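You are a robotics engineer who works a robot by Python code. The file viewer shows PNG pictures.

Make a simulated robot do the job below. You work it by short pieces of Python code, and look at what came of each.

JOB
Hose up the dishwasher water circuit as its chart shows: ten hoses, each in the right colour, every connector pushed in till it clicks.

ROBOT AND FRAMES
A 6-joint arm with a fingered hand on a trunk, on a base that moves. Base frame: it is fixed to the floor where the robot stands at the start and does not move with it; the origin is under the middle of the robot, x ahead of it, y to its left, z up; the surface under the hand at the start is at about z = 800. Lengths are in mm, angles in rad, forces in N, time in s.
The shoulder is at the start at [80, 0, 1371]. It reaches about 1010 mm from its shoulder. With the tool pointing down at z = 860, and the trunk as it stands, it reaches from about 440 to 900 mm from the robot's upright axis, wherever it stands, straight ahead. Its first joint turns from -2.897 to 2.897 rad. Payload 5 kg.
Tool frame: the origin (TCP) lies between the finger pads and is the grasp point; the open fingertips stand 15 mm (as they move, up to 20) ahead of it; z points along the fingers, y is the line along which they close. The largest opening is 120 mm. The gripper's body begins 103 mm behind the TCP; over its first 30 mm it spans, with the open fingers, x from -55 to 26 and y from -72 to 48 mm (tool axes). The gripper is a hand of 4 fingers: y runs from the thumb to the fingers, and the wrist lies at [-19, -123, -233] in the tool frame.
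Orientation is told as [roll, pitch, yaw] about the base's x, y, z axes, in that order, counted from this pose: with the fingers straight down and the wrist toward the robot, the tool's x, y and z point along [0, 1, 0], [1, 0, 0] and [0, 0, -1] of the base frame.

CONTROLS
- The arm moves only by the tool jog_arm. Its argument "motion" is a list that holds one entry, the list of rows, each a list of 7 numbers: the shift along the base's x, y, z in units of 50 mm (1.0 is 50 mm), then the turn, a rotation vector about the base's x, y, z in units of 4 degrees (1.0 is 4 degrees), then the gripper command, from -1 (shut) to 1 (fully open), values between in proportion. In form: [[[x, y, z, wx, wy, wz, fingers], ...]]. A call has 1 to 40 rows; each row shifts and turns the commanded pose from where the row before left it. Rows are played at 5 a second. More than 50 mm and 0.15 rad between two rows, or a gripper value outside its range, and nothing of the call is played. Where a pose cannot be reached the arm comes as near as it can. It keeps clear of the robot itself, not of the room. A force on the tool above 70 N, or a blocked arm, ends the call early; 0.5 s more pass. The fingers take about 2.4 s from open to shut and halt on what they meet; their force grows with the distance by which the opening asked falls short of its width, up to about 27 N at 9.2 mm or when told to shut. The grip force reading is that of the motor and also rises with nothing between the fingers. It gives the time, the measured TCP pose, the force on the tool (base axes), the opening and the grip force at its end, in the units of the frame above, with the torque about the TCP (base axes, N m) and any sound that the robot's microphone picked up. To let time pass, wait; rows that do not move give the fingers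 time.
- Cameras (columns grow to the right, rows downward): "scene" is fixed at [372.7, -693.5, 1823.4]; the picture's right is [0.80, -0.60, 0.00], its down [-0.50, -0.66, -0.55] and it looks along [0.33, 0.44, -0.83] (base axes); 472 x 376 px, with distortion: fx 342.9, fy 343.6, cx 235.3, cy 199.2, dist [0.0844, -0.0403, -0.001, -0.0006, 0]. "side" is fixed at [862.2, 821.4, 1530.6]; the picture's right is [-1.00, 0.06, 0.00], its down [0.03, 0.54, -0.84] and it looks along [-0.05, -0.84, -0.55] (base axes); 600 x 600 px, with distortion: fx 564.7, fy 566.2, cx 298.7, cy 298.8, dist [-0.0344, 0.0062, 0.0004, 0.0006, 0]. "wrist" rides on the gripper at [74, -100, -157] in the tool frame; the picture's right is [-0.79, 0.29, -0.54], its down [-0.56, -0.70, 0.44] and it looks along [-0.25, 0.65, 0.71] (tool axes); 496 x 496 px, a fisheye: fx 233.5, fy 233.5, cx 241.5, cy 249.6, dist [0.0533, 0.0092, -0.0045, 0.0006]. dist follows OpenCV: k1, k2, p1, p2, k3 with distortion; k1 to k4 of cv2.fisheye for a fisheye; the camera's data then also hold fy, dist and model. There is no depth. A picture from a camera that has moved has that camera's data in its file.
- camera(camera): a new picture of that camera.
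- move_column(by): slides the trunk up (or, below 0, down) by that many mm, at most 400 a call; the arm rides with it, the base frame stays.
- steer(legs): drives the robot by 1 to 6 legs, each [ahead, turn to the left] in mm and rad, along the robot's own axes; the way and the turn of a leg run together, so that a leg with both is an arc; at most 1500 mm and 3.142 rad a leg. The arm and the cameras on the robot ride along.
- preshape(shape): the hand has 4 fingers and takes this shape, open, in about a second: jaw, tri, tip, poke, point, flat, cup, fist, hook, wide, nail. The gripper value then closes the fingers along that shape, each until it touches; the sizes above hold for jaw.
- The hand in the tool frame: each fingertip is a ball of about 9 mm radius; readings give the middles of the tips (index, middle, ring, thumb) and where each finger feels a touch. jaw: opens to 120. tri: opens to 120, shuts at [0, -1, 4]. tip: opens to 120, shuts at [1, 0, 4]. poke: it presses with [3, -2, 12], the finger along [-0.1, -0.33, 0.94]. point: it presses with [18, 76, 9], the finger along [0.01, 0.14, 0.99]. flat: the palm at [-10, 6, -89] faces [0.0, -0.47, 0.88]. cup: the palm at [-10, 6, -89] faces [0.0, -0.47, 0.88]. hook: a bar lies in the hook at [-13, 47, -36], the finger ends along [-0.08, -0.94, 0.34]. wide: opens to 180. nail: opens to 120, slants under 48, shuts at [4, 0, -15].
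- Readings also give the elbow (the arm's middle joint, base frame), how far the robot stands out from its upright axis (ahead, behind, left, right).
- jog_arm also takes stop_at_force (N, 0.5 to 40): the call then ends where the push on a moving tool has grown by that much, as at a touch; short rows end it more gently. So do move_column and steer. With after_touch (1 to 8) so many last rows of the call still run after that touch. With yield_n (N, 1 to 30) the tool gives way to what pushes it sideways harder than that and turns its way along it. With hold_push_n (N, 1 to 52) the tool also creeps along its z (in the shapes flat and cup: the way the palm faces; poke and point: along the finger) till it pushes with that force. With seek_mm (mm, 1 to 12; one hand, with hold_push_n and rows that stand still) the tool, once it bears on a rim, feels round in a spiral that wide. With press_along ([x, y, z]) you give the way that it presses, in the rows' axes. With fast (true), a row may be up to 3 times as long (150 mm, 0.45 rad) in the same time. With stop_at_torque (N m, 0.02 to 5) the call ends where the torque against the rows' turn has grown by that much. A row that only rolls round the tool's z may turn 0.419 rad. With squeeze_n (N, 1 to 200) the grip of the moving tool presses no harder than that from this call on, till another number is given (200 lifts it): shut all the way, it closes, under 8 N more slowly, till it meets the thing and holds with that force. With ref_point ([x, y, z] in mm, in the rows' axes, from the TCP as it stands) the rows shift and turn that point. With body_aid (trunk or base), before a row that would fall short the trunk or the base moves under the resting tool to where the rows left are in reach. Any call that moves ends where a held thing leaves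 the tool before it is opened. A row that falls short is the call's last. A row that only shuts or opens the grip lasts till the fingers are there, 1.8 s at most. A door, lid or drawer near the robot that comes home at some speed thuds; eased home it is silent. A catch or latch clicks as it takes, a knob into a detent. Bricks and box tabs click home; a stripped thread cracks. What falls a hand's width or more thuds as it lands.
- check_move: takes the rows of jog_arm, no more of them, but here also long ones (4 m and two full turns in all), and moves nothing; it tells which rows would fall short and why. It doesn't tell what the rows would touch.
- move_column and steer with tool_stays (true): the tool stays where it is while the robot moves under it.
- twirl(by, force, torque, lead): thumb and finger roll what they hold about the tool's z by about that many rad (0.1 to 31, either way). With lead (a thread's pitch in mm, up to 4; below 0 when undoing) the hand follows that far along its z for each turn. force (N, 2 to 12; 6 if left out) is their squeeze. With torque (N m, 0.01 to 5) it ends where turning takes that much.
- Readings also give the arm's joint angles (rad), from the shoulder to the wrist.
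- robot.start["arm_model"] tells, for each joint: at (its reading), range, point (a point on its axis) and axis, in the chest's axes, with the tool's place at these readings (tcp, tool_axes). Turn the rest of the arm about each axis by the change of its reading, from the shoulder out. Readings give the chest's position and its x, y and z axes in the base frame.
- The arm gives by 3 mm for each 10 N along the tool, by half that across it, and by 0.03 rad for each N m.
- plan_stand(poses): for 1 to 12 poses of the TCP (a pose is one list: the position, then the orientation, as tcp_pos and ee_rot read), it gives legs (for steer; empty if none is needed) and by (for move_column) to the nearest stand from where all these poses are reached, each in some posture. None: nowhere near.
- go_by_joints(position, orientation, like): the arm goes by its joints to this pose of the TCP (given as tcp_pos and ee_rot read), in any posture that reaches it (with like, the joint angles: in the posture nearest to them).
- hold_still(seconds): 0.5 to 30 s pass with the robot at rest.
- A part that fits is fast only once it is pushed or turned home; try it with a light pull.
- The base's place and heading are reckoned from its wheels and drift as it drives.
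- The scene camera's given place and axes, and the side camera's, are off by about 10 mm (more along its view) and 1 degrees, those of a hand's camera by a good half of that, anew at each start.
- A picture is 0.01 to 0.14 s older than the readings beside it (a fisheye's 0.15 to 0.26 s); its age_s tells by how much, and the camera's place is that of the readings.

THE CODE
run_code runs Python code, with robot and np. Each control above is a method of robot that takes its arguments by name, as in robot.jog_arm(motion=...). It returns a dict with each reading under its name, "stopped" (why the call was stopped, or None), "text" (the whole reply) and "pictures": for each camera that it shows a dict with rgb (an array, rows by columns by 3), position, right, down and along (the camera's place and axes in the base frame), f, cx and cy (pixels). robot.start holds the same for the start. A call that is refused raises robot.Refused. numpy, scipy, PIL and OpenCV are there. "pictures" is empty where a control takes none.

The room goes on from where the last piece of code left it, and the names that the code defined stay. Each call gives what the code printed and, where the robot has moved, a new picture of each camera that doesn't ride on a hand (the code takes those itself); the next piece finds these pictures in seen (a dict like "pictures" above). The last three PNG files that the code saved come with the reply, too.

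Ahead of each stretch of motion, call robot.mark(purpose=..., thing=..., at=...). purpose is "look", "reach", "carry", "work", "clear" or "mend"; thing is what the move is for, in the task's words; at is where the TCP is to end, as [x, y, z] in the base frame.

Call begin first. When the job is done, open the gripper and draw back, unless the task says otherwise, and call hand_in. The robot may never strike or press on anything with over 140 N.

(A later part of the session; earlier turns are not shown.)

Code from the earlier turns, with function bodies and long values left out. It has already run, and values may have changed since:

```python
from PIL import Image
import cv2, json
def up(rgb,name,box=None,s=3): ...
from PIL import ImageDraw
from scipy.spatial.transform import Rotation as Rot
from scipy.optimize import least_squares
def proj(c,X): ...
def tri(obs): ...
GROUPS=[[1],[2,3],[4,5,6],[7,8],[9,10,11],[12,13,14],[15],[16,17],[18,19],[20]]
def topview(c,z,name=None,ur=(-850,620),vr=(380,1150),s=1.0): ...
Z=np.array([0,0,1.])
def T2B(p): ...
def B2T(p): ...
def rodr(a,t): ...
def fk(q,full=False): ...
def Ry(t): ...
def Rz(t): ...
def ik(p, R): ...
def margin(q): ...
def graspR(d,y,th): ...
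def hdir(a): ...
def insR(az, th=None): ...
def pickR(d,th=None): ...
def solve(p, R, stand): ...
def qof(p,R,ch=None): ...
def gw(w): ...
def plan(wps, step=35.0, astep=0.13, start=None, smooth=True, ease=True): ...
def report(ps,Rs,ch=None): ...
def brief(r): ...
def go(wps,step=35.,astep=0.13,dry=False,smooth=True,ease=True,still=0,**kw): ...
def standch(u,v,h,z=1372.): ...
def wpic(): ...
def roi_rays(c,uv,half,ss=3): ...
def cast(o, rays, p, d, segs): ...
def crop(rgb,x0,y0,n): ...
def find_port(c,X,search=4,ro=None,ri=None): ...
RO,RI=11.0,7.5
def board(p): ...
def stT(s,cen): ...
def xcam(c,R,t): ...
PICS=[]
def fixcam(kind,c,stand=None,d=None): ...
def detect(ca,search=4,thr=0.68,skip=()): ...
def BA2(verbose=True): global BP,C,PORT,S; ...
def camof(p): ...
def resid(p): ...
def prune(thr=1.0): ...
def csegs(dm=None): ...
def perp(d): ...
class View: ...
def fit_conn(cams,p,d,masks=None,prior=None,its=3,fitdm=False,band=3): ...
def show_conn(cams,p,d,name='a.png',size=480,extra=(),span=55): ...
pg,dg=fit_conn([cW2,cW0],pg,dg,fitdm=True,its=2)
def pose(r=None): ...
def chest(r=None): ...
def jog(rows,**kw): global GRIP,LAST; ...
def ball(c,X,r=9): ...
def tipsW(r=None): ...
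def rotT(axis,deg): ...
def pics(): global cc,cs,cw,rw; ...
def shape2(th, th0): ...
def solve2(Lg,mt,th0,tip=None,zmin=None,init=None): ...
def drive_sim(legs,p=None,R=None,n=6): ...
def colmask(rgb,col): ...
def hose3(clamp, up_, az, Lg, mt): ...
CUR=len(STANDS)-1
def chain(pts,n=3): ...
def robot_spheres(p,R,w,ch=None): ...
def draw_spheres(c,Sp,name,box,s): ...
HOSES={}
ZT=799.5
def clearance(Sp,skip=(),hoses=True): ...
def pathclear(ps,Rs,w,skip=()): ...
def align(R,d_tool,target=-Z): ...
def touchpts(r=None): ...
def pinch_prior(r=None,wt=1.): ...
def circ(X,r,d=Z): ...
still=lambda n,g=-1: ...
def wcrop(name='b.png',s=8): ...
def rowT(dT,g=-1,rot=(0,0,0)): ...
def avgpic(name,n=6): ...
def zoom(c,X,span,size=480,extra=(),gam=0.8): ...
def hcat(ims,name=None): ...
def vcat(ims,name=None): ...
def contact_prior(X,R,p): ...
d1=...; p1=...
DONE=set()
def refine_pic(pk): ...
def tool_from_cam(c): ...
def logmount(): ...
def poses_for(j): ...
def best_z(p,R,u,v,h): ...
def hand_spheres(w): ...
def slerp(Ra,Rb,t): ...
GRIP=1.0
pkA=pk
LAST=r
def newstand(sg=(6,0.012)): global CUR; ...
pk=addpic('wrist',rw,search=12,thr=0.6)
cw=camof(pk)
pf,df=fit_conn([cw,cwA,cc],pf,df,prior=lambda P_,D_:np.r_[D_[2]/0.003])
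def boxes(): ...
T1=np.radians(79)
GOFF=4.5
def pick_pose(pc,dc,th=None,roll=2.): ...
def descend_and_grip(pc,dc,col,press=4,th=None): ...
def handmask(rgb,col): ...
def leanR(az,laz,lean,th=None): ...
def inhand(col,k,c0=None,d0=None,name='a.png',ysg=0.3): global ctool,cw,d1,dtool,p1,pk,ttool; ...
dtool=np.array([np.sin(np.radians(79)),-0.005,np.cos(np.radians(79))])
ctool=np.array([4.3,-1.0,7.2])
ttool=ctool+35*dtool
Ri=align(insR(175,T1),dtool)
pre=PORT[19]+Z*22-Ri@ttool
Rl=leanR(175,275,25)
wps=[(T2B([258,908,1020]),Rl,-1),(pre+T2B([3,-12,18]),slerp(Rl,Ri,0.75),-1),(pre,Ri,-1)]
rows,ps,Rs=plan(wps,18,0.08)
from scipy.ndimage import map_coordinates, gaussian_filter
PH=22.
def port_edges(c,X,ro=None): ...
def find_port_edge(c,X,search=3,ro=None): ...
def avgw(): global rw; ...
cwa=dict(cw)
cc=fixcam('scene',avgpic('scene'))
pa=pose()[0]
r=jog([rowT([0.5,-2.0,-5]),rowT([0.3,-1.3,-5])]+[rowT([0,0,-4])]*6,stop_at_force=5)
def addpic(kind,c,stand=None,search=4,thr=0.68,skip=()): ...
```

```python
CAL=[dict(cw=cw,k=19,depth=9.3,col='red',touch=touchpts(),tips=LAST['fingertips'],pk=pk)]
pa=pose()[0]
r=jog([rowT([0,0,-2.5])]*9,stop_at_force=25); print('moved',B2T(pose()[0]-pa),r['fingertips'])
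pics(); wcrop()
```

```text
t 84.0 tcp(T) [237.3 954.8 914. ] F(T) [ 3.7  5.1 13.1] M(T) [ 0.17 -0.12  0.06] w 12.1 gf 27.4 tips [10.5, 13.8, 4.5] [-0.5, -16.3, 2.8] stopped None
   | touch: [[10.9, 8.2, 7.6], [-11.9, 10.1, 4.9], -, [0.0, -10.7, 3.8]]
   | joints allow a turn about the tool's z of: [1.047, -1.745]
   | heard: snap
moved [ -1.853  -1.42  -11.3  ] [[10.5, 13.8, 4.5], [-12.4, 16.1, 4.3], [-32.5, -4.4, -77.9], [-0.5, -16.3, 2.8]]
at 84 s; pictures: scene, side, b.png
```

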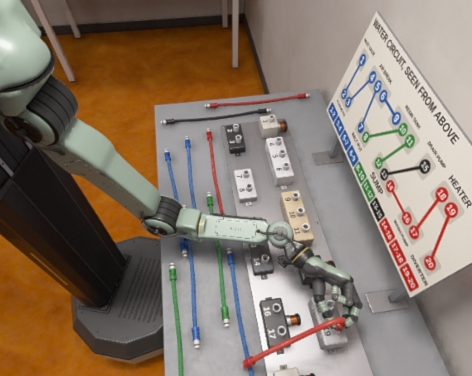

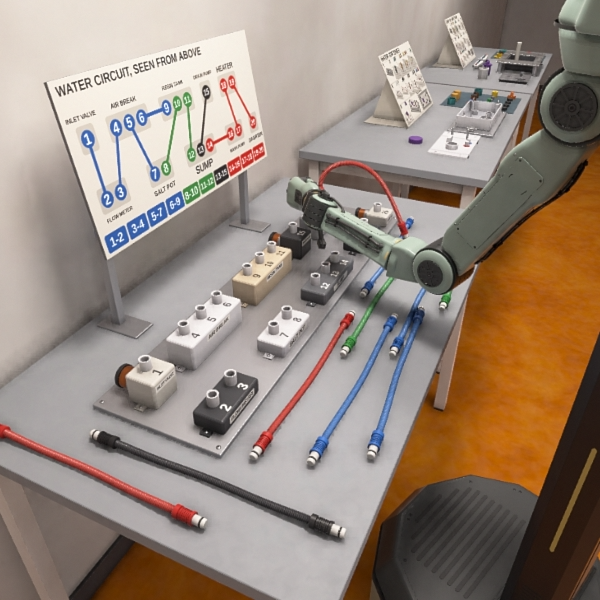

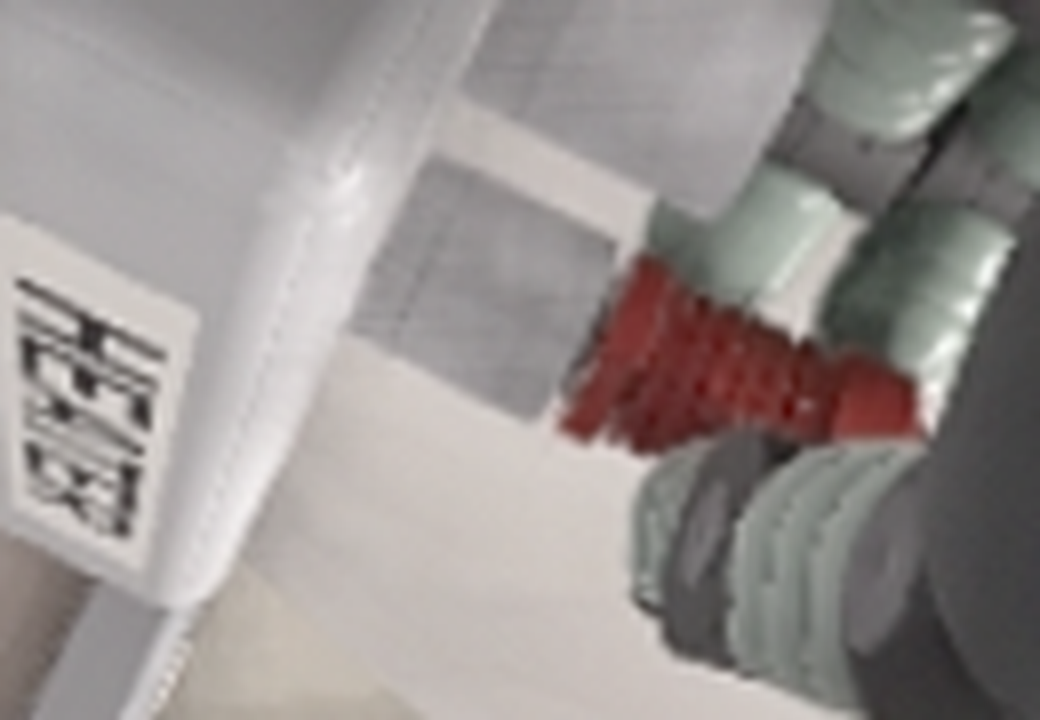

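```python
CAL.append(dict(cw=cw,k=19,depth=18,col='red',touch=touchpts(),tips=LAST['fingertips']))
pa=pose()[0]
r=jog([rowT([0,0,6])]*3+still(2)); print('moved',B2T(pose()[0]-pa))
pics(); wcrop()
```

```text
t 85.3 tcp(T) [239.  952.6 916. ] F(T) [  2.1   2.7 -11.4] M(T) [0.02 0.   0.01] w 13.6 gf 26.8 tips [10.1, 16.0, 5.1] [1.1, -15.5, 2.5] stopped None
   | mean force: [1.84, -4.57, -10.26]
   | touch: [[9.5, 9.7, 7.1], [-11.2, 10.0, 5.5], -, [1.4, -10.1, 3.7]]
   | joints allow a turn about the tool's z of: [1.047, -1.745]
moved [ 1.694 -2.161  2.   ]
at 85 s; pictures: scene, side, b.png
```

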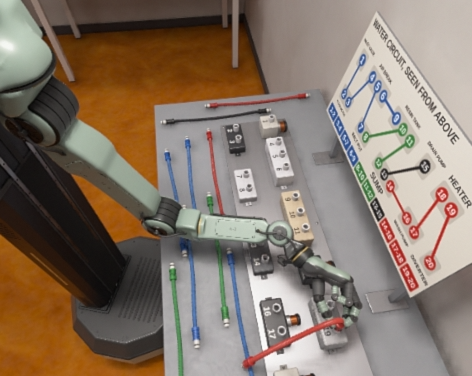

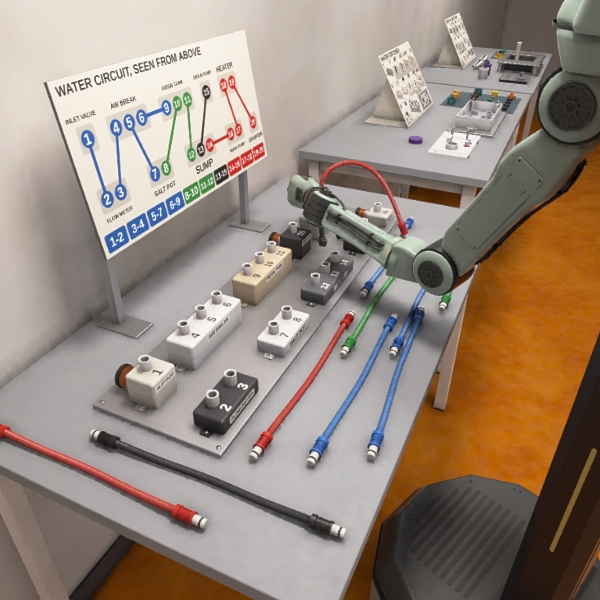

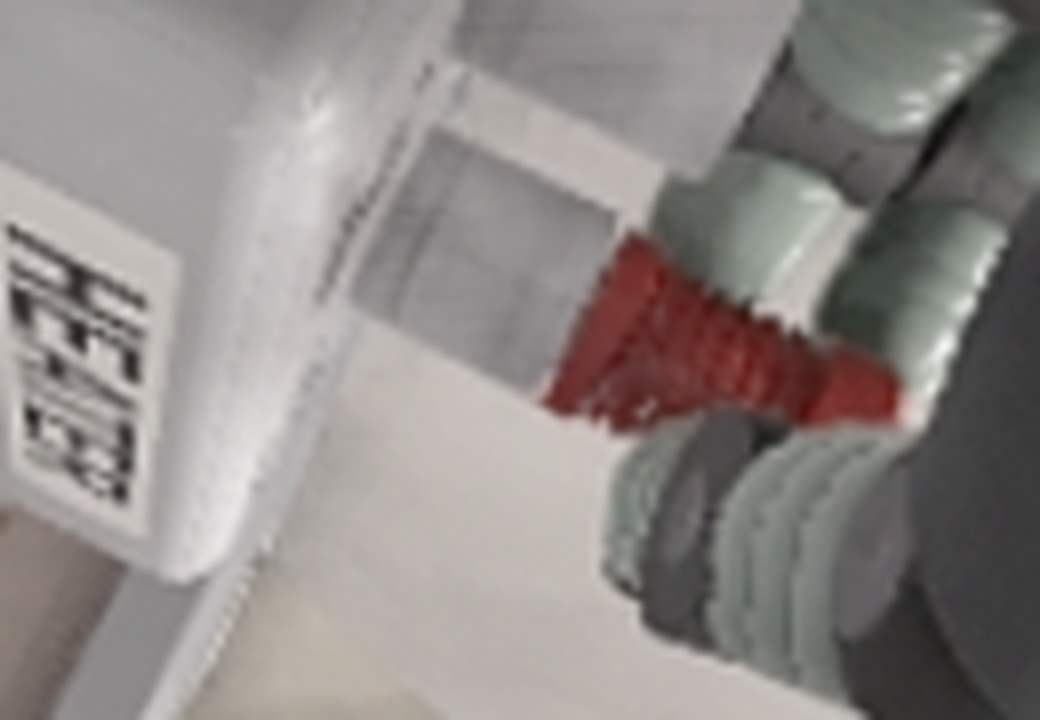

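```python
DONE.add(19); CAL.append(dict(cw=cw,k=19,depth=19.5,col='red',touch=touchpts(),tips=LAST['fingertips']))
cc=fixcam('scene',avgpic('scene')); cs=fixcam('side',avgpic('side'))
X,e=tri([(cc,np.array([247.5,362.])),(cs,np.array([404.,228.]))]); print(B2T(X),e)
hcat([zoom(cc,X,70,size=600),zoom(cs,X,70,size=600)],'a.png')
up(cw['rgb'],'b.png',s=1.5)
```

```text
[283.369 712.648 836.836] [-0.375  0.129 -0.418 -0.09 ]
at 85 s; pictures: a.png, b.png
```

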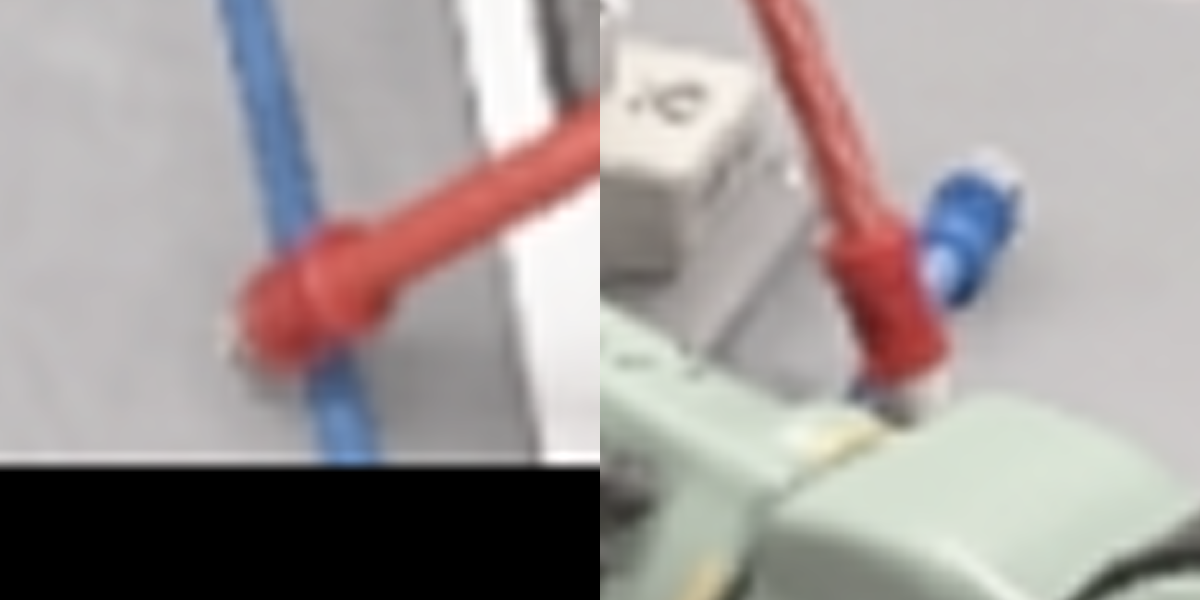

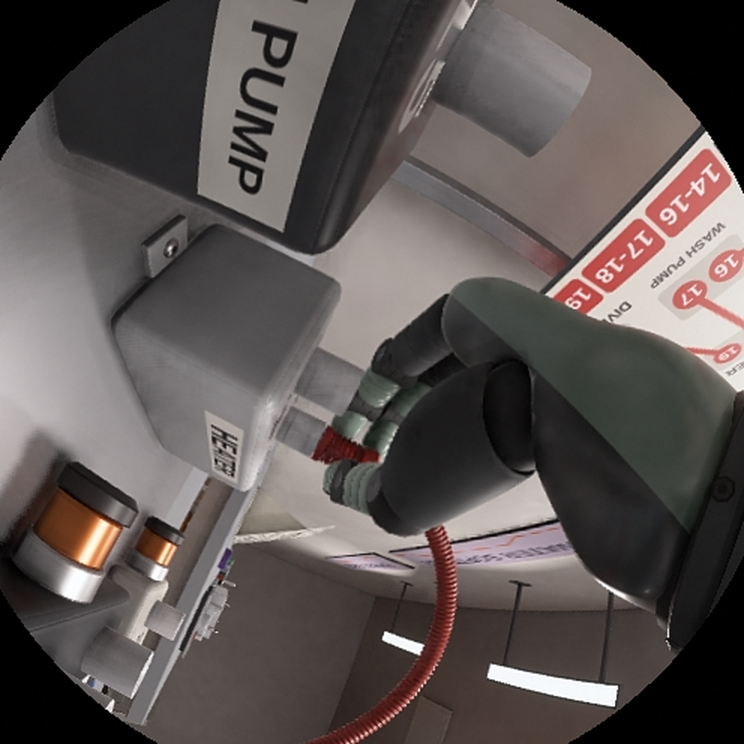

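```python
def tip_on(z,sg=0.3): return lambda P_,D_: np.r_[((P_+35*D_)[2]-6.3*np.sqrt(1-D_[2]**2)-z)/sg]
p2,d2=fit_conn([cc,cs],X,hdir(278)*0.5-Z*0.86,prior=tip_on(ZT)); print(B2T(p2),B2T(d2),np.degrees(np.arcsin(-d2[2])))
show_conn([cc,cs],p2,d2,'a.png')
def rod(pa,ta,pb,tb,Lg=150.,n=18,L=360.):
    # hose from pa (leaving along ta) to pb (arriving along tb)
    h=L/n; best=None
    s=np.linspace(0,1,200)[:,None]
    for m in np.linspace(100,900,41):
        Cv=(2*s**3-3*s**2+1)*pa+(s**3-2*s**2+s)*m*ta+(-2*s**3+3*s**2)*pb+(s**3-s**2)*m*tb
        l=np.r_[0,np.cumsum(np.linalg.norm(np.diff(Cv,axis=0),axis=1))]
        if best is None or abs(l[-1]-L)<best[0]: best=(abs(l[-1]-L),Cv,l)
    _,Cv,l=best; X0=np.stack([np.interp(np.linspace(0,l[-1],n+1),l,Cv[:,k]) for k in range(3)],1)
    kk=np.r_[2,np.ones(n-1),2][:,None]
    def f(x):
        Xp=np.r_[[pa],x.reshape(-1,3),[pb]]; e=np.diff(Xp,axis=0); ln=np.linalg.norm(e,axis=1); t=np.r_[[ta],e/ln[:,None],[tb]]
        return np.r_[(np.sqrt(kk*Lg**3/h)*np.diff(t,axis=0)).ravel(),(ln-h)*100,np.sqrt(2*h*np.maximum(Xp[1:-1,2]-700,1))]
    x=least_squares(f,X0[1:-1].ravel(),max_nfev=60).x
    return np.r_[[pa],x.reshape(-1,3),[pb]]
def hose_spheres(pa,da,pb,db):
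    # pa,pb grip centres; da,db spigot directions
    Cv=rod(pa-19*da,-da,pb-19*db,db); Cv=np.r_[Cv,(Cv[1:]+Cv[:-1])/2]
    ends=[np.r_[p_+s*d_,r_] for p_,d_ in ((pa,da),(pb,db)) for s,r_ in ((-12,10.6),(0,9.5),(10,10.6),(28,7))]
    return np.r_[np.c_[Cv,np.full(len(Cv),6.)],ends]
def seat(k): return PORT[k]+Z*15.5
def lying(a,b,r=7):
    t=np.linspace(0,1,40)[:,None]; Q=T2B(np.c_[np.array(a)*(1-t)+np.array(b)*t,np.full(40,ZT+9)]); rr=np.full(40,float(r)); rr[:5]=11; rr[-5:]=11; return np.c_[Q,rr]
LOOSE={'R1':((-597,706),(-131,706)),'B4':((-55,710),(413,723)),'G1':((-281,673),(187,672)),'B1':((-567,616),(-99,616)),'B3':((-239,581),(227,585)),'B2':((-512,532),(-46,569)),'G2':((-30,527),(438,537)),'K':((-663,518),(-668,985)),'R3':((-734,708),(-735,1175))}
for n,(a,b) in LOOSE.items(): HOSES[n]=lying(a,b)
HOSES['cur']=hose_spheres(seat(19),-Z,p2,d2); print(B2T(HOSES['cur'][:19:3,:3]).round())
def draw_hose(c,H,box,s):
    im=Image.fromarray(c['rgb']).crop(box); im=im.resize((int(im.width*s),int(im.height*s)),Image.LANCZOS); d=ImageDraw.Draw(im)
    for q in (proj(c,H[:,:3])-box[:2]+0.5)*s: d.ellipse([q[0]-2,q[1]-2,q[0]+2,q[1]+2],fill=(0,255,255))
    return im
hcat([draw_hose(cs,HOSES['cur'],(290,140,430,260),5),draw_hose(cc,HOSES['cur'],(230,280,370,376),5)],'b.png')
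T2=np.radians(74); PIN2=np.array([-0.3,-0.7,2.6])
def grasp2(pc,dc,az,th=None):
    Ri=insR(az,T2 if th is None else th); dt=Ri.T@(-Z); R=align(Ri,dt,dc); return pc-GOFF*dc-R@PIN2,R,Ri
def survey2(pc,dc,k,azs,th=None):
    H=HOSES['cur']; HOSES['cur']=H[:-4]
    for az in azs:
        tg,R,Ri=grasp2(pc,dc,az,th); pi_=PORT[k]+Z*20-Ri@PIN2; q=qof(tg,R); qi=qof(pi_,Ri)
        print(az,'grasp',clearance(robot_spheres(tg,R,32))[:2],None if q is None else q.round(1),'| plug',clearance(robot_spheres(pi_,Ri,32),skip=('port%d'%k,'cur'))[:2],None if qi is None else qi.round(1))
    HOSES['cur']=H
survey2(p2,d2,20,(190,205,220,235,250,265))
```

```text
[283.768 715.447 834.856] [ 0.039 -0.364 -0.93 ] 68.49648618995116
[[ 246.  953.  928.]
 [ 250.  932.  982.]
 [ 259.  880. 1008.]
 [ 268.  823.  996.]
 [ 276.  778.  958.]
 [ 280.  746.  908.]
 [ 283.  722.  853.]]
190 grasp [(4.8, 'B4', 0), (4.9, 'blk16', 16)] [ 0.4 -0.   1.9 -0.1 -0.7 -1.6] | plug [(18.8, 'G1', 52), (19.7, 'port17', 45)] [ 0.5  0.2  1.6  0.2 -0.5 -1.6]
205 grasp [(4.0, 'B4', 0), (11.6, 'cur', 10)] [ 0.6 -0.   1.9  0.4 -0.9 -2.1] | plug [(20.4, 'port17', 45), (22.4, 'sol20', 0)] [ 0.6  0.2  1.6  0.8 -0.7 -2.2]
220 grasp [(1.9, 'B4', 0), (11.6, 'cur', 10)] [ 0.8  0.1  1.8  0.7 -1.2 -2.4] | plug [(22.4, 'blk20', 0), (22.5, 'sol20', 0)] [ 0.7  0.3  1.5  1.2 -1.  -2.6]
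235 grasp [(1.6, 'B4', 0), (11.6, 'cur', 10)] [ 0.9  0.2  1.7  0.9 -1.5 -2.5] | plug [(22.4, 'blk20', 0), (23.5, 'sol20', 0)] [ 0.8  0.4  1.3  1.3 -1.3 -2.8]
250 grasp [(1.1, 'B4', 0), (11.6, 'cur', 10)] [ 0.9  0.4  1.5  1.  -1.7 -2.7] | plug [(22.4, 'blk20', 0), (25.9, 'sol20', 0)] [ 0.9  0.6  1.   1.3 -1.5 -3. ]
265 grasp [(3.6, 'B4', 0), (11.6, 'cur', 10)] [ 0.9  0.5  1.2  1.  -1.9 -2.8] | plug [(22.4, 'blk20', 0), (29.2, 'sol20', 0)] None
at 85 s; pictures: a.png, b.png
```

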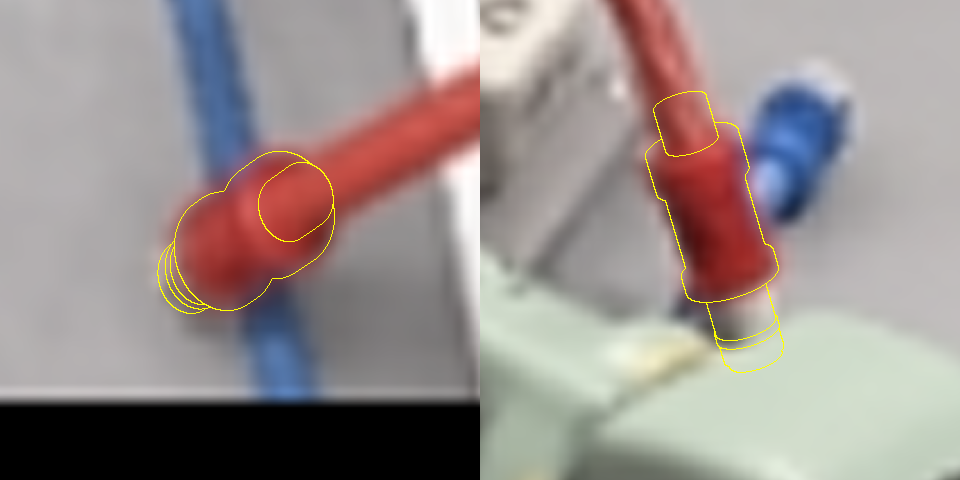

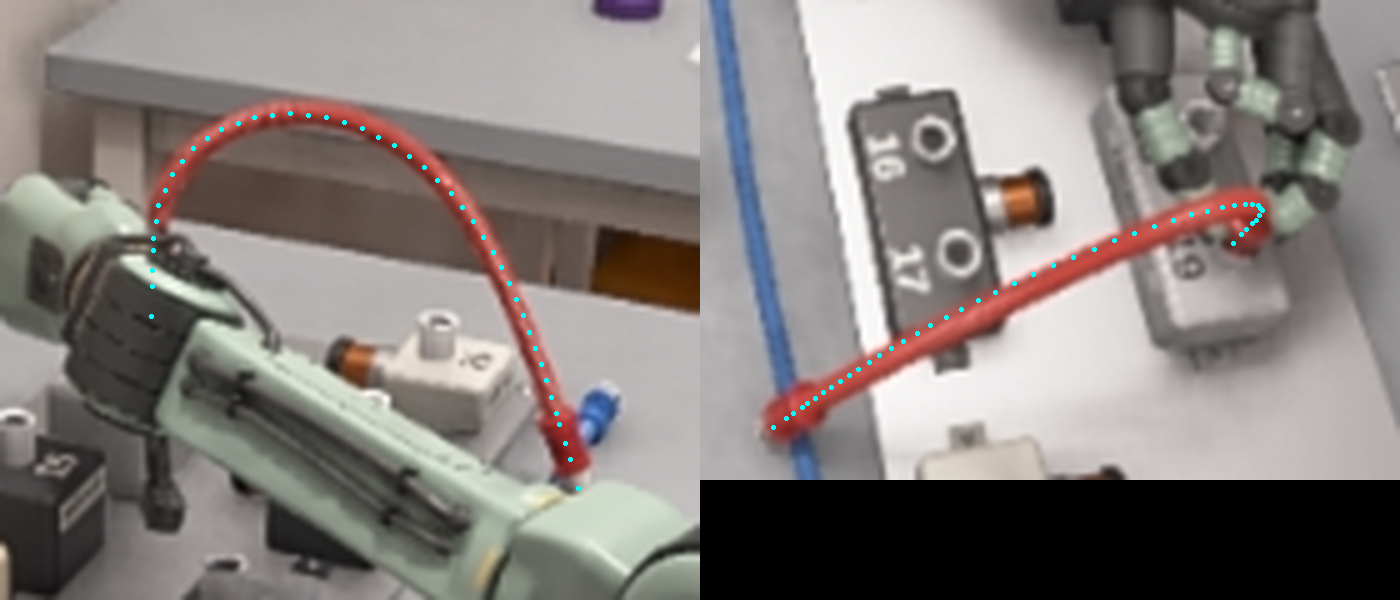

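```python
_oldinit=View.__init__
def _init(s,c,p,d,mask=None,wt=1.):
    _oldinit(s,c,p,d,mask,wt); s.I=s.I**2; s.I=s.I*(0.7/np.percentile(s.I.mean(2),75)); s.I=np.minimum(s.I,1)
View.__init__=_init
pkp=PICS[-2]; pkp['obs']={k:find_port_edge(camof(pkp),PORT[k])[0] for k in (18,19,20)}
BA2(); prune()
cW0,cW1,cW2=[camof(p) for p in PICS[2:5]]
pg,dg=fit_conn([cW2,cW0],pg,dg,fitdm=True,its=2); print(B2T(pg),B2T(dg))
pq,dq=fit_conn([camof(PICS[i]) for i in range(len(PICS)) if PICS[i] is pkA or (i>0 and PICS[i-1] is pkA)]+[fixcam('scene',seen['scene'])][:0],pf,df,fitdm=True,its=2,prior=lambda P_,D_:np.r_[D_[2]/0.003,(P_[2]-820.3)/0.05]); print(B2T(pq))
for nm,pk_ in (('pre',pkp),('in',CAL[0]['pk'])):
    c=camof(pk_); Rw,pw=tool_from_cam(c)
    print(nm,'port axis in tool at centre height',Rw.T@(np.r_[PORT[19][:2],(pw+Rw@np.array([4.2,-1.3,7]))[2]]-pw),Rw.T@-Z)
    for ys in (0.3,0.05):
        pri=lambda P_,D_: np.r_[((Rw.T@(P_-pw))[1]+1.3)/ys]
        pp1,dd1=fit_conn([c],pw+Rw@np.array([4.2,-1.3,7]),Rw@np.array([0.98,0.01,0.19]),masks=[handmask(c['rgb'],'red')],prior=pri,its=4)
        print('  ',ys,Rw.T@(pp1-pw),Rw.T@dd1,B2T(pp1+35*dd1-PORT[19]))
```

```text
rms 0.5 wrist [ 5.077 -1.936  4.675 -0.006 -0.    -0.003] +- [0.43  0.602 0.751 0.001 0.001 0.001] 
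board [  -2.062  764.524 -294.395  865.692   27.962  139.88     0.999] [-103.448  812.677  865.692] +- [1.255 1.03  0.5  ] 
stands [array([0., 0., 0.]), array([-0.579,  0.731, -0.002]), array([ 4.016,  1.84 , -0.008]), array([ 3.685,  3.997, -0.013])] 
d [[ 0.127  0.321  0.778 -0.     0.001 -0.   ]
 [ 0.     0.    -0.    -0.     0.     0.   ]
 [-0.183 -0.211 -0.101 -0.    -0.001  0.002]
 [-0.474 -0.697 -0.343 -0.     0.001  0.   ]]
dm [20.077 23.374 44.671 53.462  6.262 10.42   8.915  6.977]
[  4.664 529.265 812.08 ] [-1.    -0.024  0.02 ]
dm [18.873 21.652 44.226 52.235  5.643 10.127  8.595  6.166]
[345.04  977.036 820.312]
pre port axis in tool at centre height [ 3.671 -4.221  9.615] [ 0.982 -0.007  0.191]
   0.3 [ 4.447 -1.398  7.613] [ 0.979 -0.015  0.206] [-1.372  2.66  20.178]
   0.05 [ 4.442 -1.322  7.737] [ 0.978 -0.015  0.209] [-1.106  2.74  20.162]
in port axis in tool at centre height [ 4.156 -1.443  7.221] [ 0.981 -0.008  0.192]
   0.3 [ 4.117 -1.102  8.369] [0.972 0.026 0.233] [ 2.738  1.303 -9.644]
   0.05 [ 4.196 -1.271  8.141] [0.973 0.027 0.23 ] [ 2.373  1.192 -9.683]
at 85 s; pictures: none, as the robot has not moved
```

```python
DM=np.array([20,23.5,44.7,53.6,6.6,10.4,8.9,7.0])
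def release_and_go(wps_fn,w=32,step=32,astep=0.12,dry=False,skip=(),nstill=1):
    global GRIP
    p,R=pose(); Fz=LAST['ft_force'][2]; pc=p-Z*0.8*Fz if abs(Fz)>3 else p
    dz=(p[2]+2-pc[2]); first=[rowT([0,0,dz],gw(w-10)),rowT([0,0,0],gw(w))]
    st_=(p+Z*2,R); G=GRIP; GRIP=gw(w); wps=wps_fn(*st_)
    rows,ps,Rs=plan(wps,step,astep,start=st_); GRIP=G
    ok=report(ps,Rs); print(pathclear(ps,Rs,w,skip))
    if dry: return
    assert ok
    r=jog(np.r_[first,rows,still(nstill,rows[-1,6])] if nstill else np.r_[first,rows]); print('   err(T)',B2T(pose()[0]-ps[-1]).round(1)); return r
AZ2=212
tg,Rg,Ri2=grasp2(p2,d2,AZ2)
def to_second(p,R):
    back=p-R[:,2]*38+Z*10; pre=tg-Rg[:,2]*32
    mid=T2B([B2T(back)[0]-10,(B2T(back)[1]+B2T(pre)[1])/2+15,950])
    return [(back,R,None),(mid,slerp(R,Rg,0.5),None),(pre-Rg[:,2]*35+Z*22,slerp(R,Rg,0.95),None),(pre,Rg,gw(34))]
release_and_go(to_second,dry=True)
```

```text
13 rows; qmin [-0.07 -0.12  1.38 -1.13 -1.14 -2.24] qmax [ 0.69  0.39  2.21  0.58 -0.78 -0.33] max dq 0.27
[(9.6, 'B4', 'sph0', 'row12'), (15.3, 'cur', 'sph20', 'row0'), (21.4, 'port19', 'sph0', 'row0'), (25.4, 'table', 'sph0', 'row12')]
at 85 s; pictures: none, as the robot has not moved
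```

```python
robot.mark(purpose='reach',thing='red hose, second connector',at=tg.tolist())
r=release_and_go(to_second,step=28,astep=0.10); print(r['fingertips'])
def openmask(rgb,col):
    m=np.zeros(rgb.shape[:2],np.uint8)
    cv2.fillPoly(m,[np.array([(208,328),(214,318),(226,314),(250,314),(254,292),(270,270),(330,270),(330,370),(208,370)],np.int32)],1)
    cv2.circle(m,(233,272),12,1,-1); cv2.circle(m,(252,284),12,1,-1)
    if col!='black': m&=~cv2.erode(colmask(rgb,col).astype(np.uint8),np.ones((2,2),np.uint8)).astype(bool)
    return m.astype(bool)
def look_free(col,p0,d0,prior=None,use='wsc',name='a.png'):
    global cw,cs,cc,pk
    pics(); pk=addpic('wrist',rw,thr=0.62,skip=DONE); refine_pic(pk); cw=camof(pk)
    cams=[c for c,n in ((cw,'w'),(cs,'s'),(cc,'c')) if n in use]
    p_,d_=fit_conn(cams,p0,d0,masks=[openmask(cw['rgb'],col) if c is cw else None for c in cams],prior=prior,its=4)
    Rw,pw=tool_from_cam(cw); print('ports',list(pk['obs']),'conn',B2T(p_).round(1),B2T(d_),'in tool',(Rw.T@(p_-pw)).round(1),Rw.T@d_,'vis-read',B2T(pw-pose()[0]).round(1))
    tp=tipsW(); show_conn([cw,cs,cc],p_,d_,name,span=55,extra=[ball(cw,tp[i]) for i in (0,1,3)])
    return p_,d_
p2,d2=look_free('red',p2,d2,tip_on(ZT),use='wc'); logmount()
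```

```text
15 rows; qmin [-0.08 -0.12  1.38 -1.13 -1.14 -2.24] qmax [ 0.69  0.39  2.2   0.58 -0.78 -0.33] max dq 0.23
[(9.6, 'B4', 'sph0', 'row14'), (13.3, 'cur', 'sph20', 'row0'), (19.4, 'port19', 'sph0', 'row0'), (24.7, 'port14', 'sph52', 'row2')]
t 90.1 tcp(T) [253.9 706.3 850.4] F(T) [ 0.5  0.7 -0.6] M(T) [ 0.03 -0.02 -0.01] w 32.0 gf 0.0 tips [12.1, 25.0, 5.2] [-0.5, -27.5, 4.3] stopped None
   | joints allow a turn about the tool's z of: [1.047, -1.571]
   err(T) [-0.6  2.  -2.3]
[[12.1, 25.0, 5.2], [-11.7, 27.1, 4.7], [-32.3, -9.4, -66.4], [-0.5, -27.5, 4.3]]
ports [9, 10, 16] conn [282.4 718.4 838.1] [ 0.057 -0.42  -0.906] in tool [ 3.  -1.6 35.6] [ 0.971 -0.047  0.235] vis-read [-1.5  0.8  3.5]
mount [  73.915 -100.461 -157.373   -0.001   -0.001    0.002] 8
at 90 s; pictures: scene, side, a.png
```

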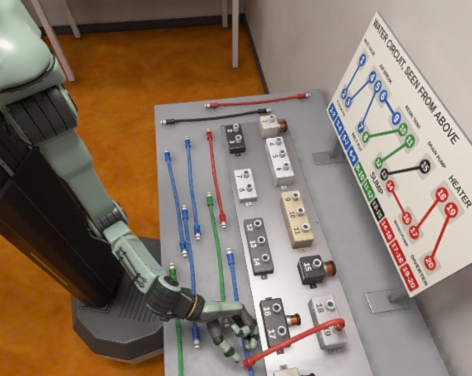

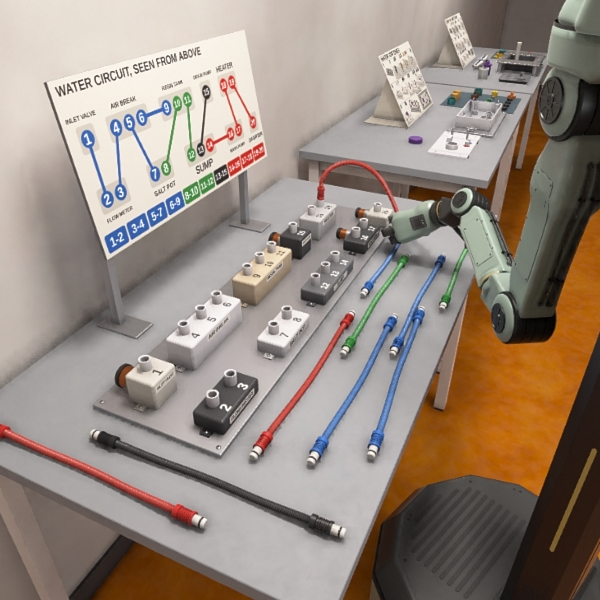

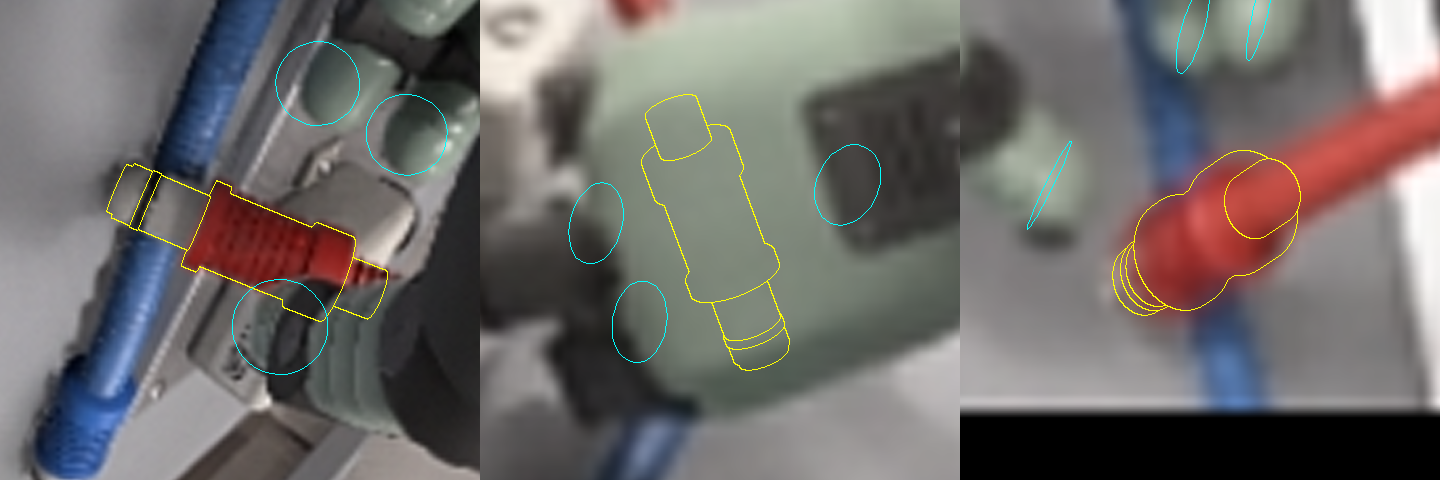

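```python
PICS.pop()
def visible(c,X,k):
    # not hidden by the hand (wrist picture region) or by other blocks and ports
    uv=proj(c,X)[0]
    poly=np.array([(190,375),(205,300),(215,250),(240,225),(290,180),(340,180),(496,260),(496,440),(440,440),(370,375),(270,400),(200,410)],np.float32)
    if cv2.pointPolygonTest(poly,(float(uv[0]),float(uv[1])),True)>-14: return False
    if np.hypot(uv[0]-c['cx'],uv[1]-c['cy'])>255: return False
    t=np.linspace(0.05,0.97,60)[:,None]
    for dz in (0,-16):
        Sp=np.c_[c['position']*(1-t)+(X+Z*dz)*t,np.zeros(60)]
        g=[g for g in GROUPS if k in g][0]
        cl=clearance(Sp,skip=('port%d'%k,'blk%d'%g[0],'sol%d'%g[0],'table','board'))
        if cl[0][0]<6: return False
    return True
def addpic(kind,c,stand=None,search=4,thr=0.68,skip=()):
    stand=CUR if stand is None else stand; ca=fixcam(kind,c,stand); obs={}
    for k in PORT:
        if k in DONE or not visible(ca,PORT[k],k): continue
        v=PORT[k]-ca['position']; dist=np.linalg.norm(v); el=-v[2]/dist
        f=find_port(ca,PORT[k],search) if (el>0.2 and k not in skip) else None
        if f and f[1]>thr: obs[k]=f[0]
        elif dist<330 and el<0.5:
            f=find_port_edge(ca,PORT[k])
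            if f and f[1]>1.45 and np.abs(f[0]-proj(ca,PORT[k])[0]).max()<2.9: obs[k]=f[0]
    PICS.append(dict(kind=kind,cam=dict(c),stand=stand,obs=obs,d=np.zeros(6),extra=[])); return PICS[-1]
def ball(c,X,r=9):
    v=X-c['position']; v/=np.linalg.norm(v); a,b=perp(v); t=np.linspace(0,2*np.pi,40)[:,None]; return X+r*(np.cos(t)*a+np.sin(t)*b)
p2,d2=look_free('red',p2,d2,tip_on(ZT),use='wc')
```

```text
ports [14] conn [283.4 715.7 833.9] [ 0.072 -0.351 -0.934] in tool [ 2.8 -2.2 34.2] [ 0.953 -0.012  0.304] vis-read [ 0.6 -0.8 -0.8]
at 90 s; pictures: a.png
```

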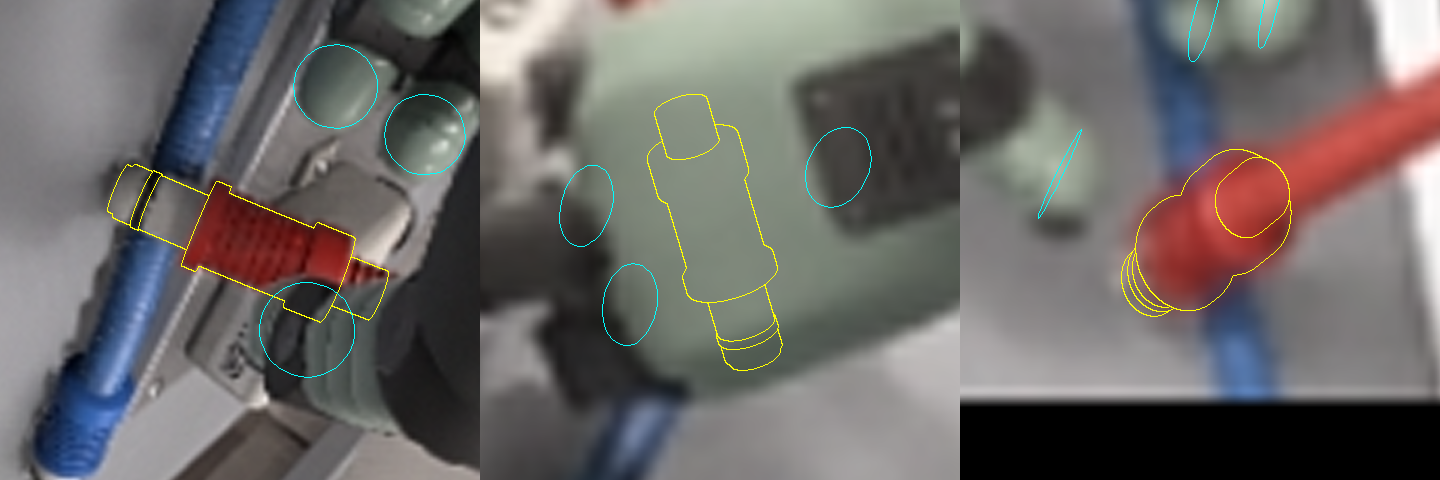

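```python
def advance_and_close(pc,dc,az,col,k,th=None):
    Rw,pw=tool_from_cam(cw); tg,Rg,Ri=grasp2(pc,dc,az,th); dl=B2T(tg-pw); rot=Rot.from_matrix(Rg@Rw.T).as_rotvec(); print('delta',dl,rot)
    ax=B2T(Rg[:,2]); lat=dl-ax*(dl@ax); al=ax*(dl@ax); g=GRIP
    rows=[rowT(lat*0.7+al*0.3,g,rot*0.7),rowT(lat*0.3+al*0.4,g,rot*0.3),rowT(al*0.3,g),rowT([0,0,0],g)]+still(2,-1)
    r=jog(rows); print(r['fingertips'])
    thv=T2 if th is None else th; d0=np.array([np.sin(thv),0,np.cos(thv)])
    return inhand(col,k,PIN2+GOFF*d0,d0)
def inhand(col,k,c0=None,d0=None,name='a.png',ysg=0.12,thsg=0.02):
    global cw,p1,d1,ctool,dtool,ttool,pk
    pics(); pk=addpic('wrist',rw,thr=0.62,skip={k}); refine_pic(pk)
    cw=camof(pk); p,R=pose(); c0=ctool if c0 is None else np.array(c0,float); d0=dtool if d0 is None else np.array(d0,float)
    Rw,pw=tool_from_cam(cw); tp=touchpts(); y0=-1.2
    if tp and tp[0] and tp[3]: y0=0.5*y0+0.5*(np.mean([t[1] for t in tp[:2] if t])+tp[3][1])/2
    def pri(P_,D_):
        c=Rw.T@(P_-pw); return np.r_[(c[1]-y0)/ysg,(c-c0)/3,(Rw.T@D_-d0)/thsg]
    p1,d1=fit_conn([cw],pw+Rw@c0,Rw@d0,masks=[handmask(cw['rgb'],col)],prior=pri,its=4)
    ctool=Rw.T@(p1-pw); dtool=Rw.T@d1; ttool=ctool+35*dtool
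    print('ports seen',list(pk['obs']),'y0',round(y0,1),'in tool',ctool.round(1),dtool,'theta',np.degrees(np.arctan2(dtool[0],dtool[2])).round(1),'tip-port',B2T(p1+35*d1-PORT[k]).round(1),'d',B2T(d1),'tcp vis-read',B2T(pw-p).round(1))
    show_conn([cw,cs,cc],p1,d1,name,span=55,extra=[circ(PORT[k],RO),circ(PORT[k],RI)])
    return pw,Rw
pw,Rw=advance_and_close(p2,d2,AZ2,'red',20)
```

```text
delta [ 25.928  11.156 -10.956] [-0.032  0.011  0.001]
t 93.3 tcp(T) [278.7 715.8 839.5] F(T) [ 0.1 -0.5 -0.1] M(T) [ 0.04  0.01 -0.01] w 1.6 gf 5.5 tips [10.5, 4.0, 4.0] [-0.1, -11.3, 2.6] stopped None
   | mean force: [-0.22, 0.15, 0.26]
   | joints allow a turn about the tool's z of: [1.047, -1.571]
[[10.5, 4.0, 4.0], [-11.8, 4.2, 3.3], [-32.7, -7.9, -72.1], [-0.1, -11.3, 2.6]]
ports seen [] y0 -1.2 in tool [ 7.7 -1.1 -8.5] [ 0.921 -0.112  0.374] theta 67.9 tip-port [ -66.6 -119.4  -61.1] d [ 0.222 -0.386 -0.895] tcp vis-read [ 0.8  0.1 -0.5]
at 93 s; pictures: scene, side, a.png
```

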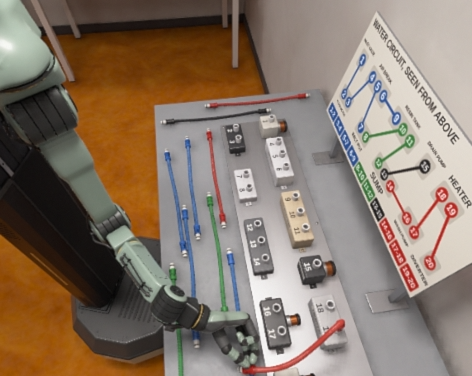

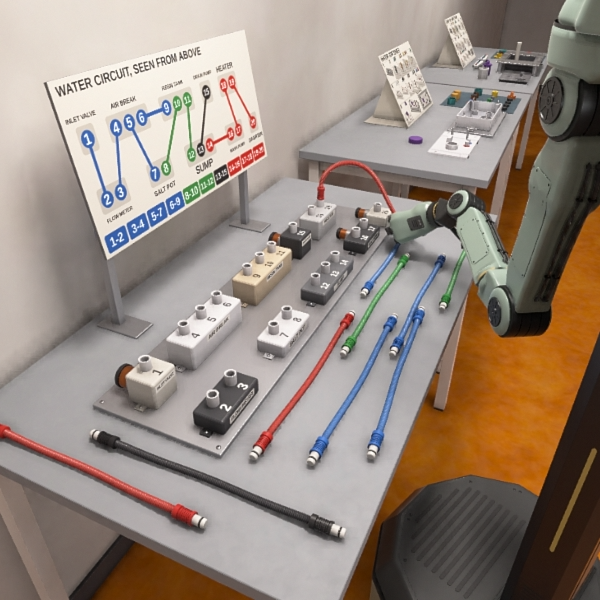

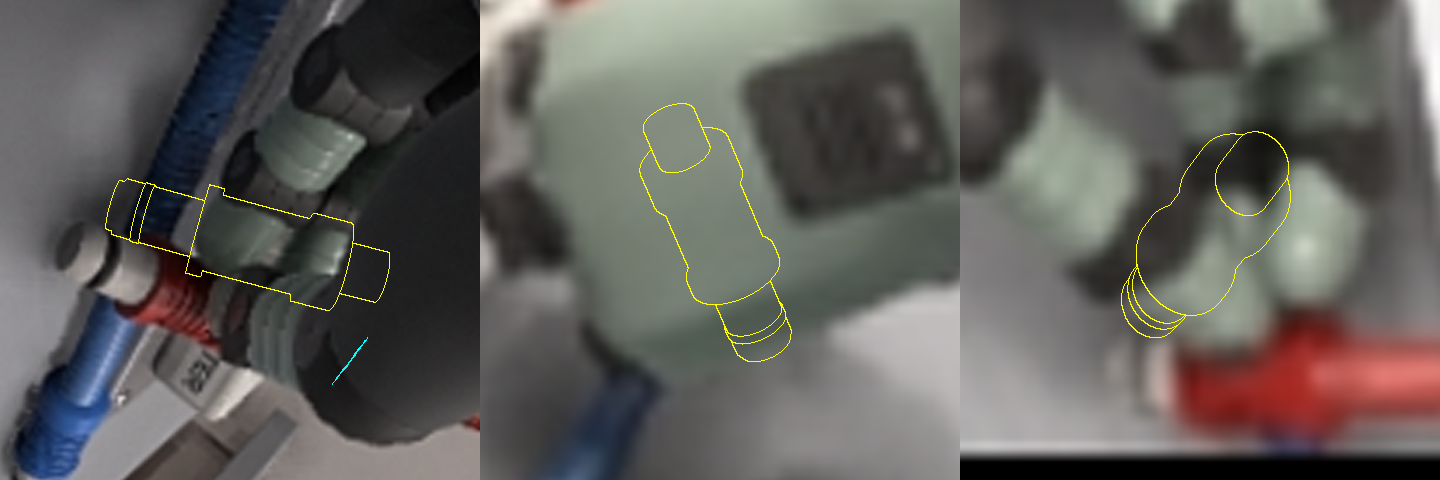

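```python
PICS.pop(); pics(); up((255*(cw['rgb']/255.)**0.7).astype(np.uint8),'a.png',s=2)
p,R=pose(); print('camera',B2T(cw['position']),clearance(robot_spheres(p,R,32),skip=('cur',))[:5])
X=T2B([270,700,830])
hcat([zoom(seen_prev['scene'] if 'seen_prev' in globals() else cc,X,130,size=700),zoom(cs,T2B([200,680,830]),170,size=700)],'b.png');
```

```text
camera [183.788 546.971 870.431] [(2.1, 'B4', 0), (12.0, 'table', 0), (15.1, 'board', 0), (20.9, 'blk16', 12), (25.2, 'G1', 45)]
at 93 s; pictures: a.png, b.png
```

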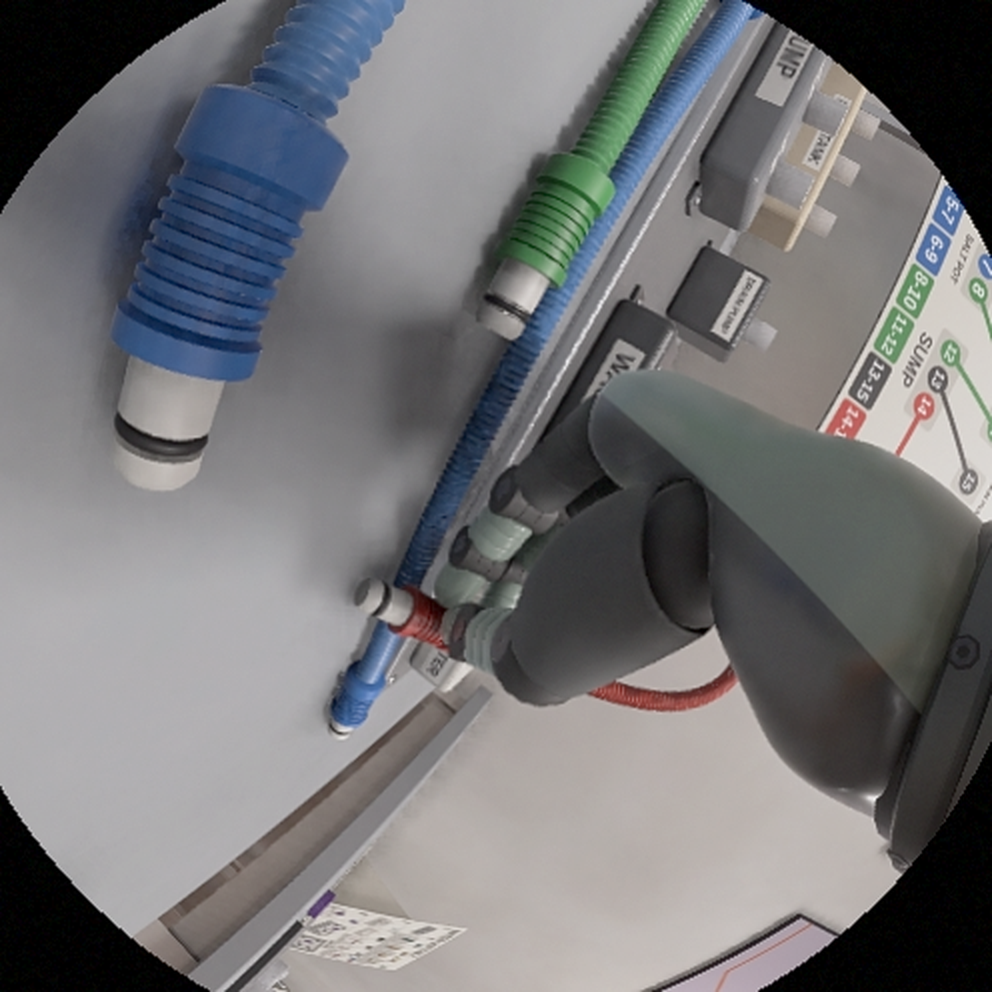

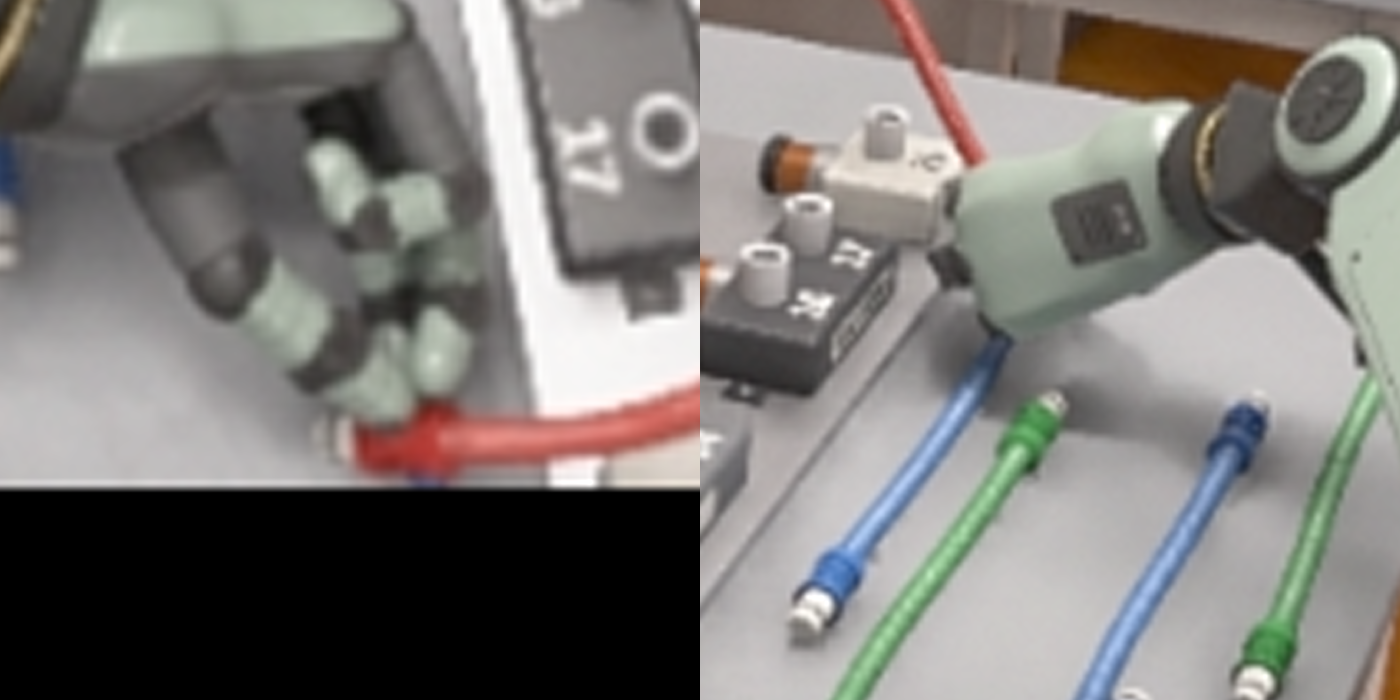

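```python
p,R=pose(); robot.mark(purpose='mend',thing='red hose, second connector',at=(p-R[:,2]*14).tolist())
b=B2T(-R[:,2]*7)
r=jog([rowT(b,-1),rowT(b,gw(12)),rowT([0,0,0],gw(34))]+still(2,gw(34)))
pics(); cc=fixcam('scene',avgpic('scene'))
X=T2B([295,710,830]); hcat([zoom(cw,X,70,size=600),zoom(cc,X,70,size=600)],'a.png');
```

```text
t 93.9 tcp(T) [279.2 717.6 841.7] F(T) [-0.1 -0.9  0.2] M(T) [-0.02 -0.   -0.02] w 0.1 gf 4.9 tips [11.0, 3.1, 4.2] [0.2, -10.1, 2.8] stopped stopped in row 1: the held thing left the tool; the commanded pose is now the measured one
   | joints allow a turn about the tool's z of: [1.047, -1.571]
   | stopped in row 1: the held thing left the tool; the commanded pose is now the measured one
at 94 s; pictures: scene, side, a.png
```

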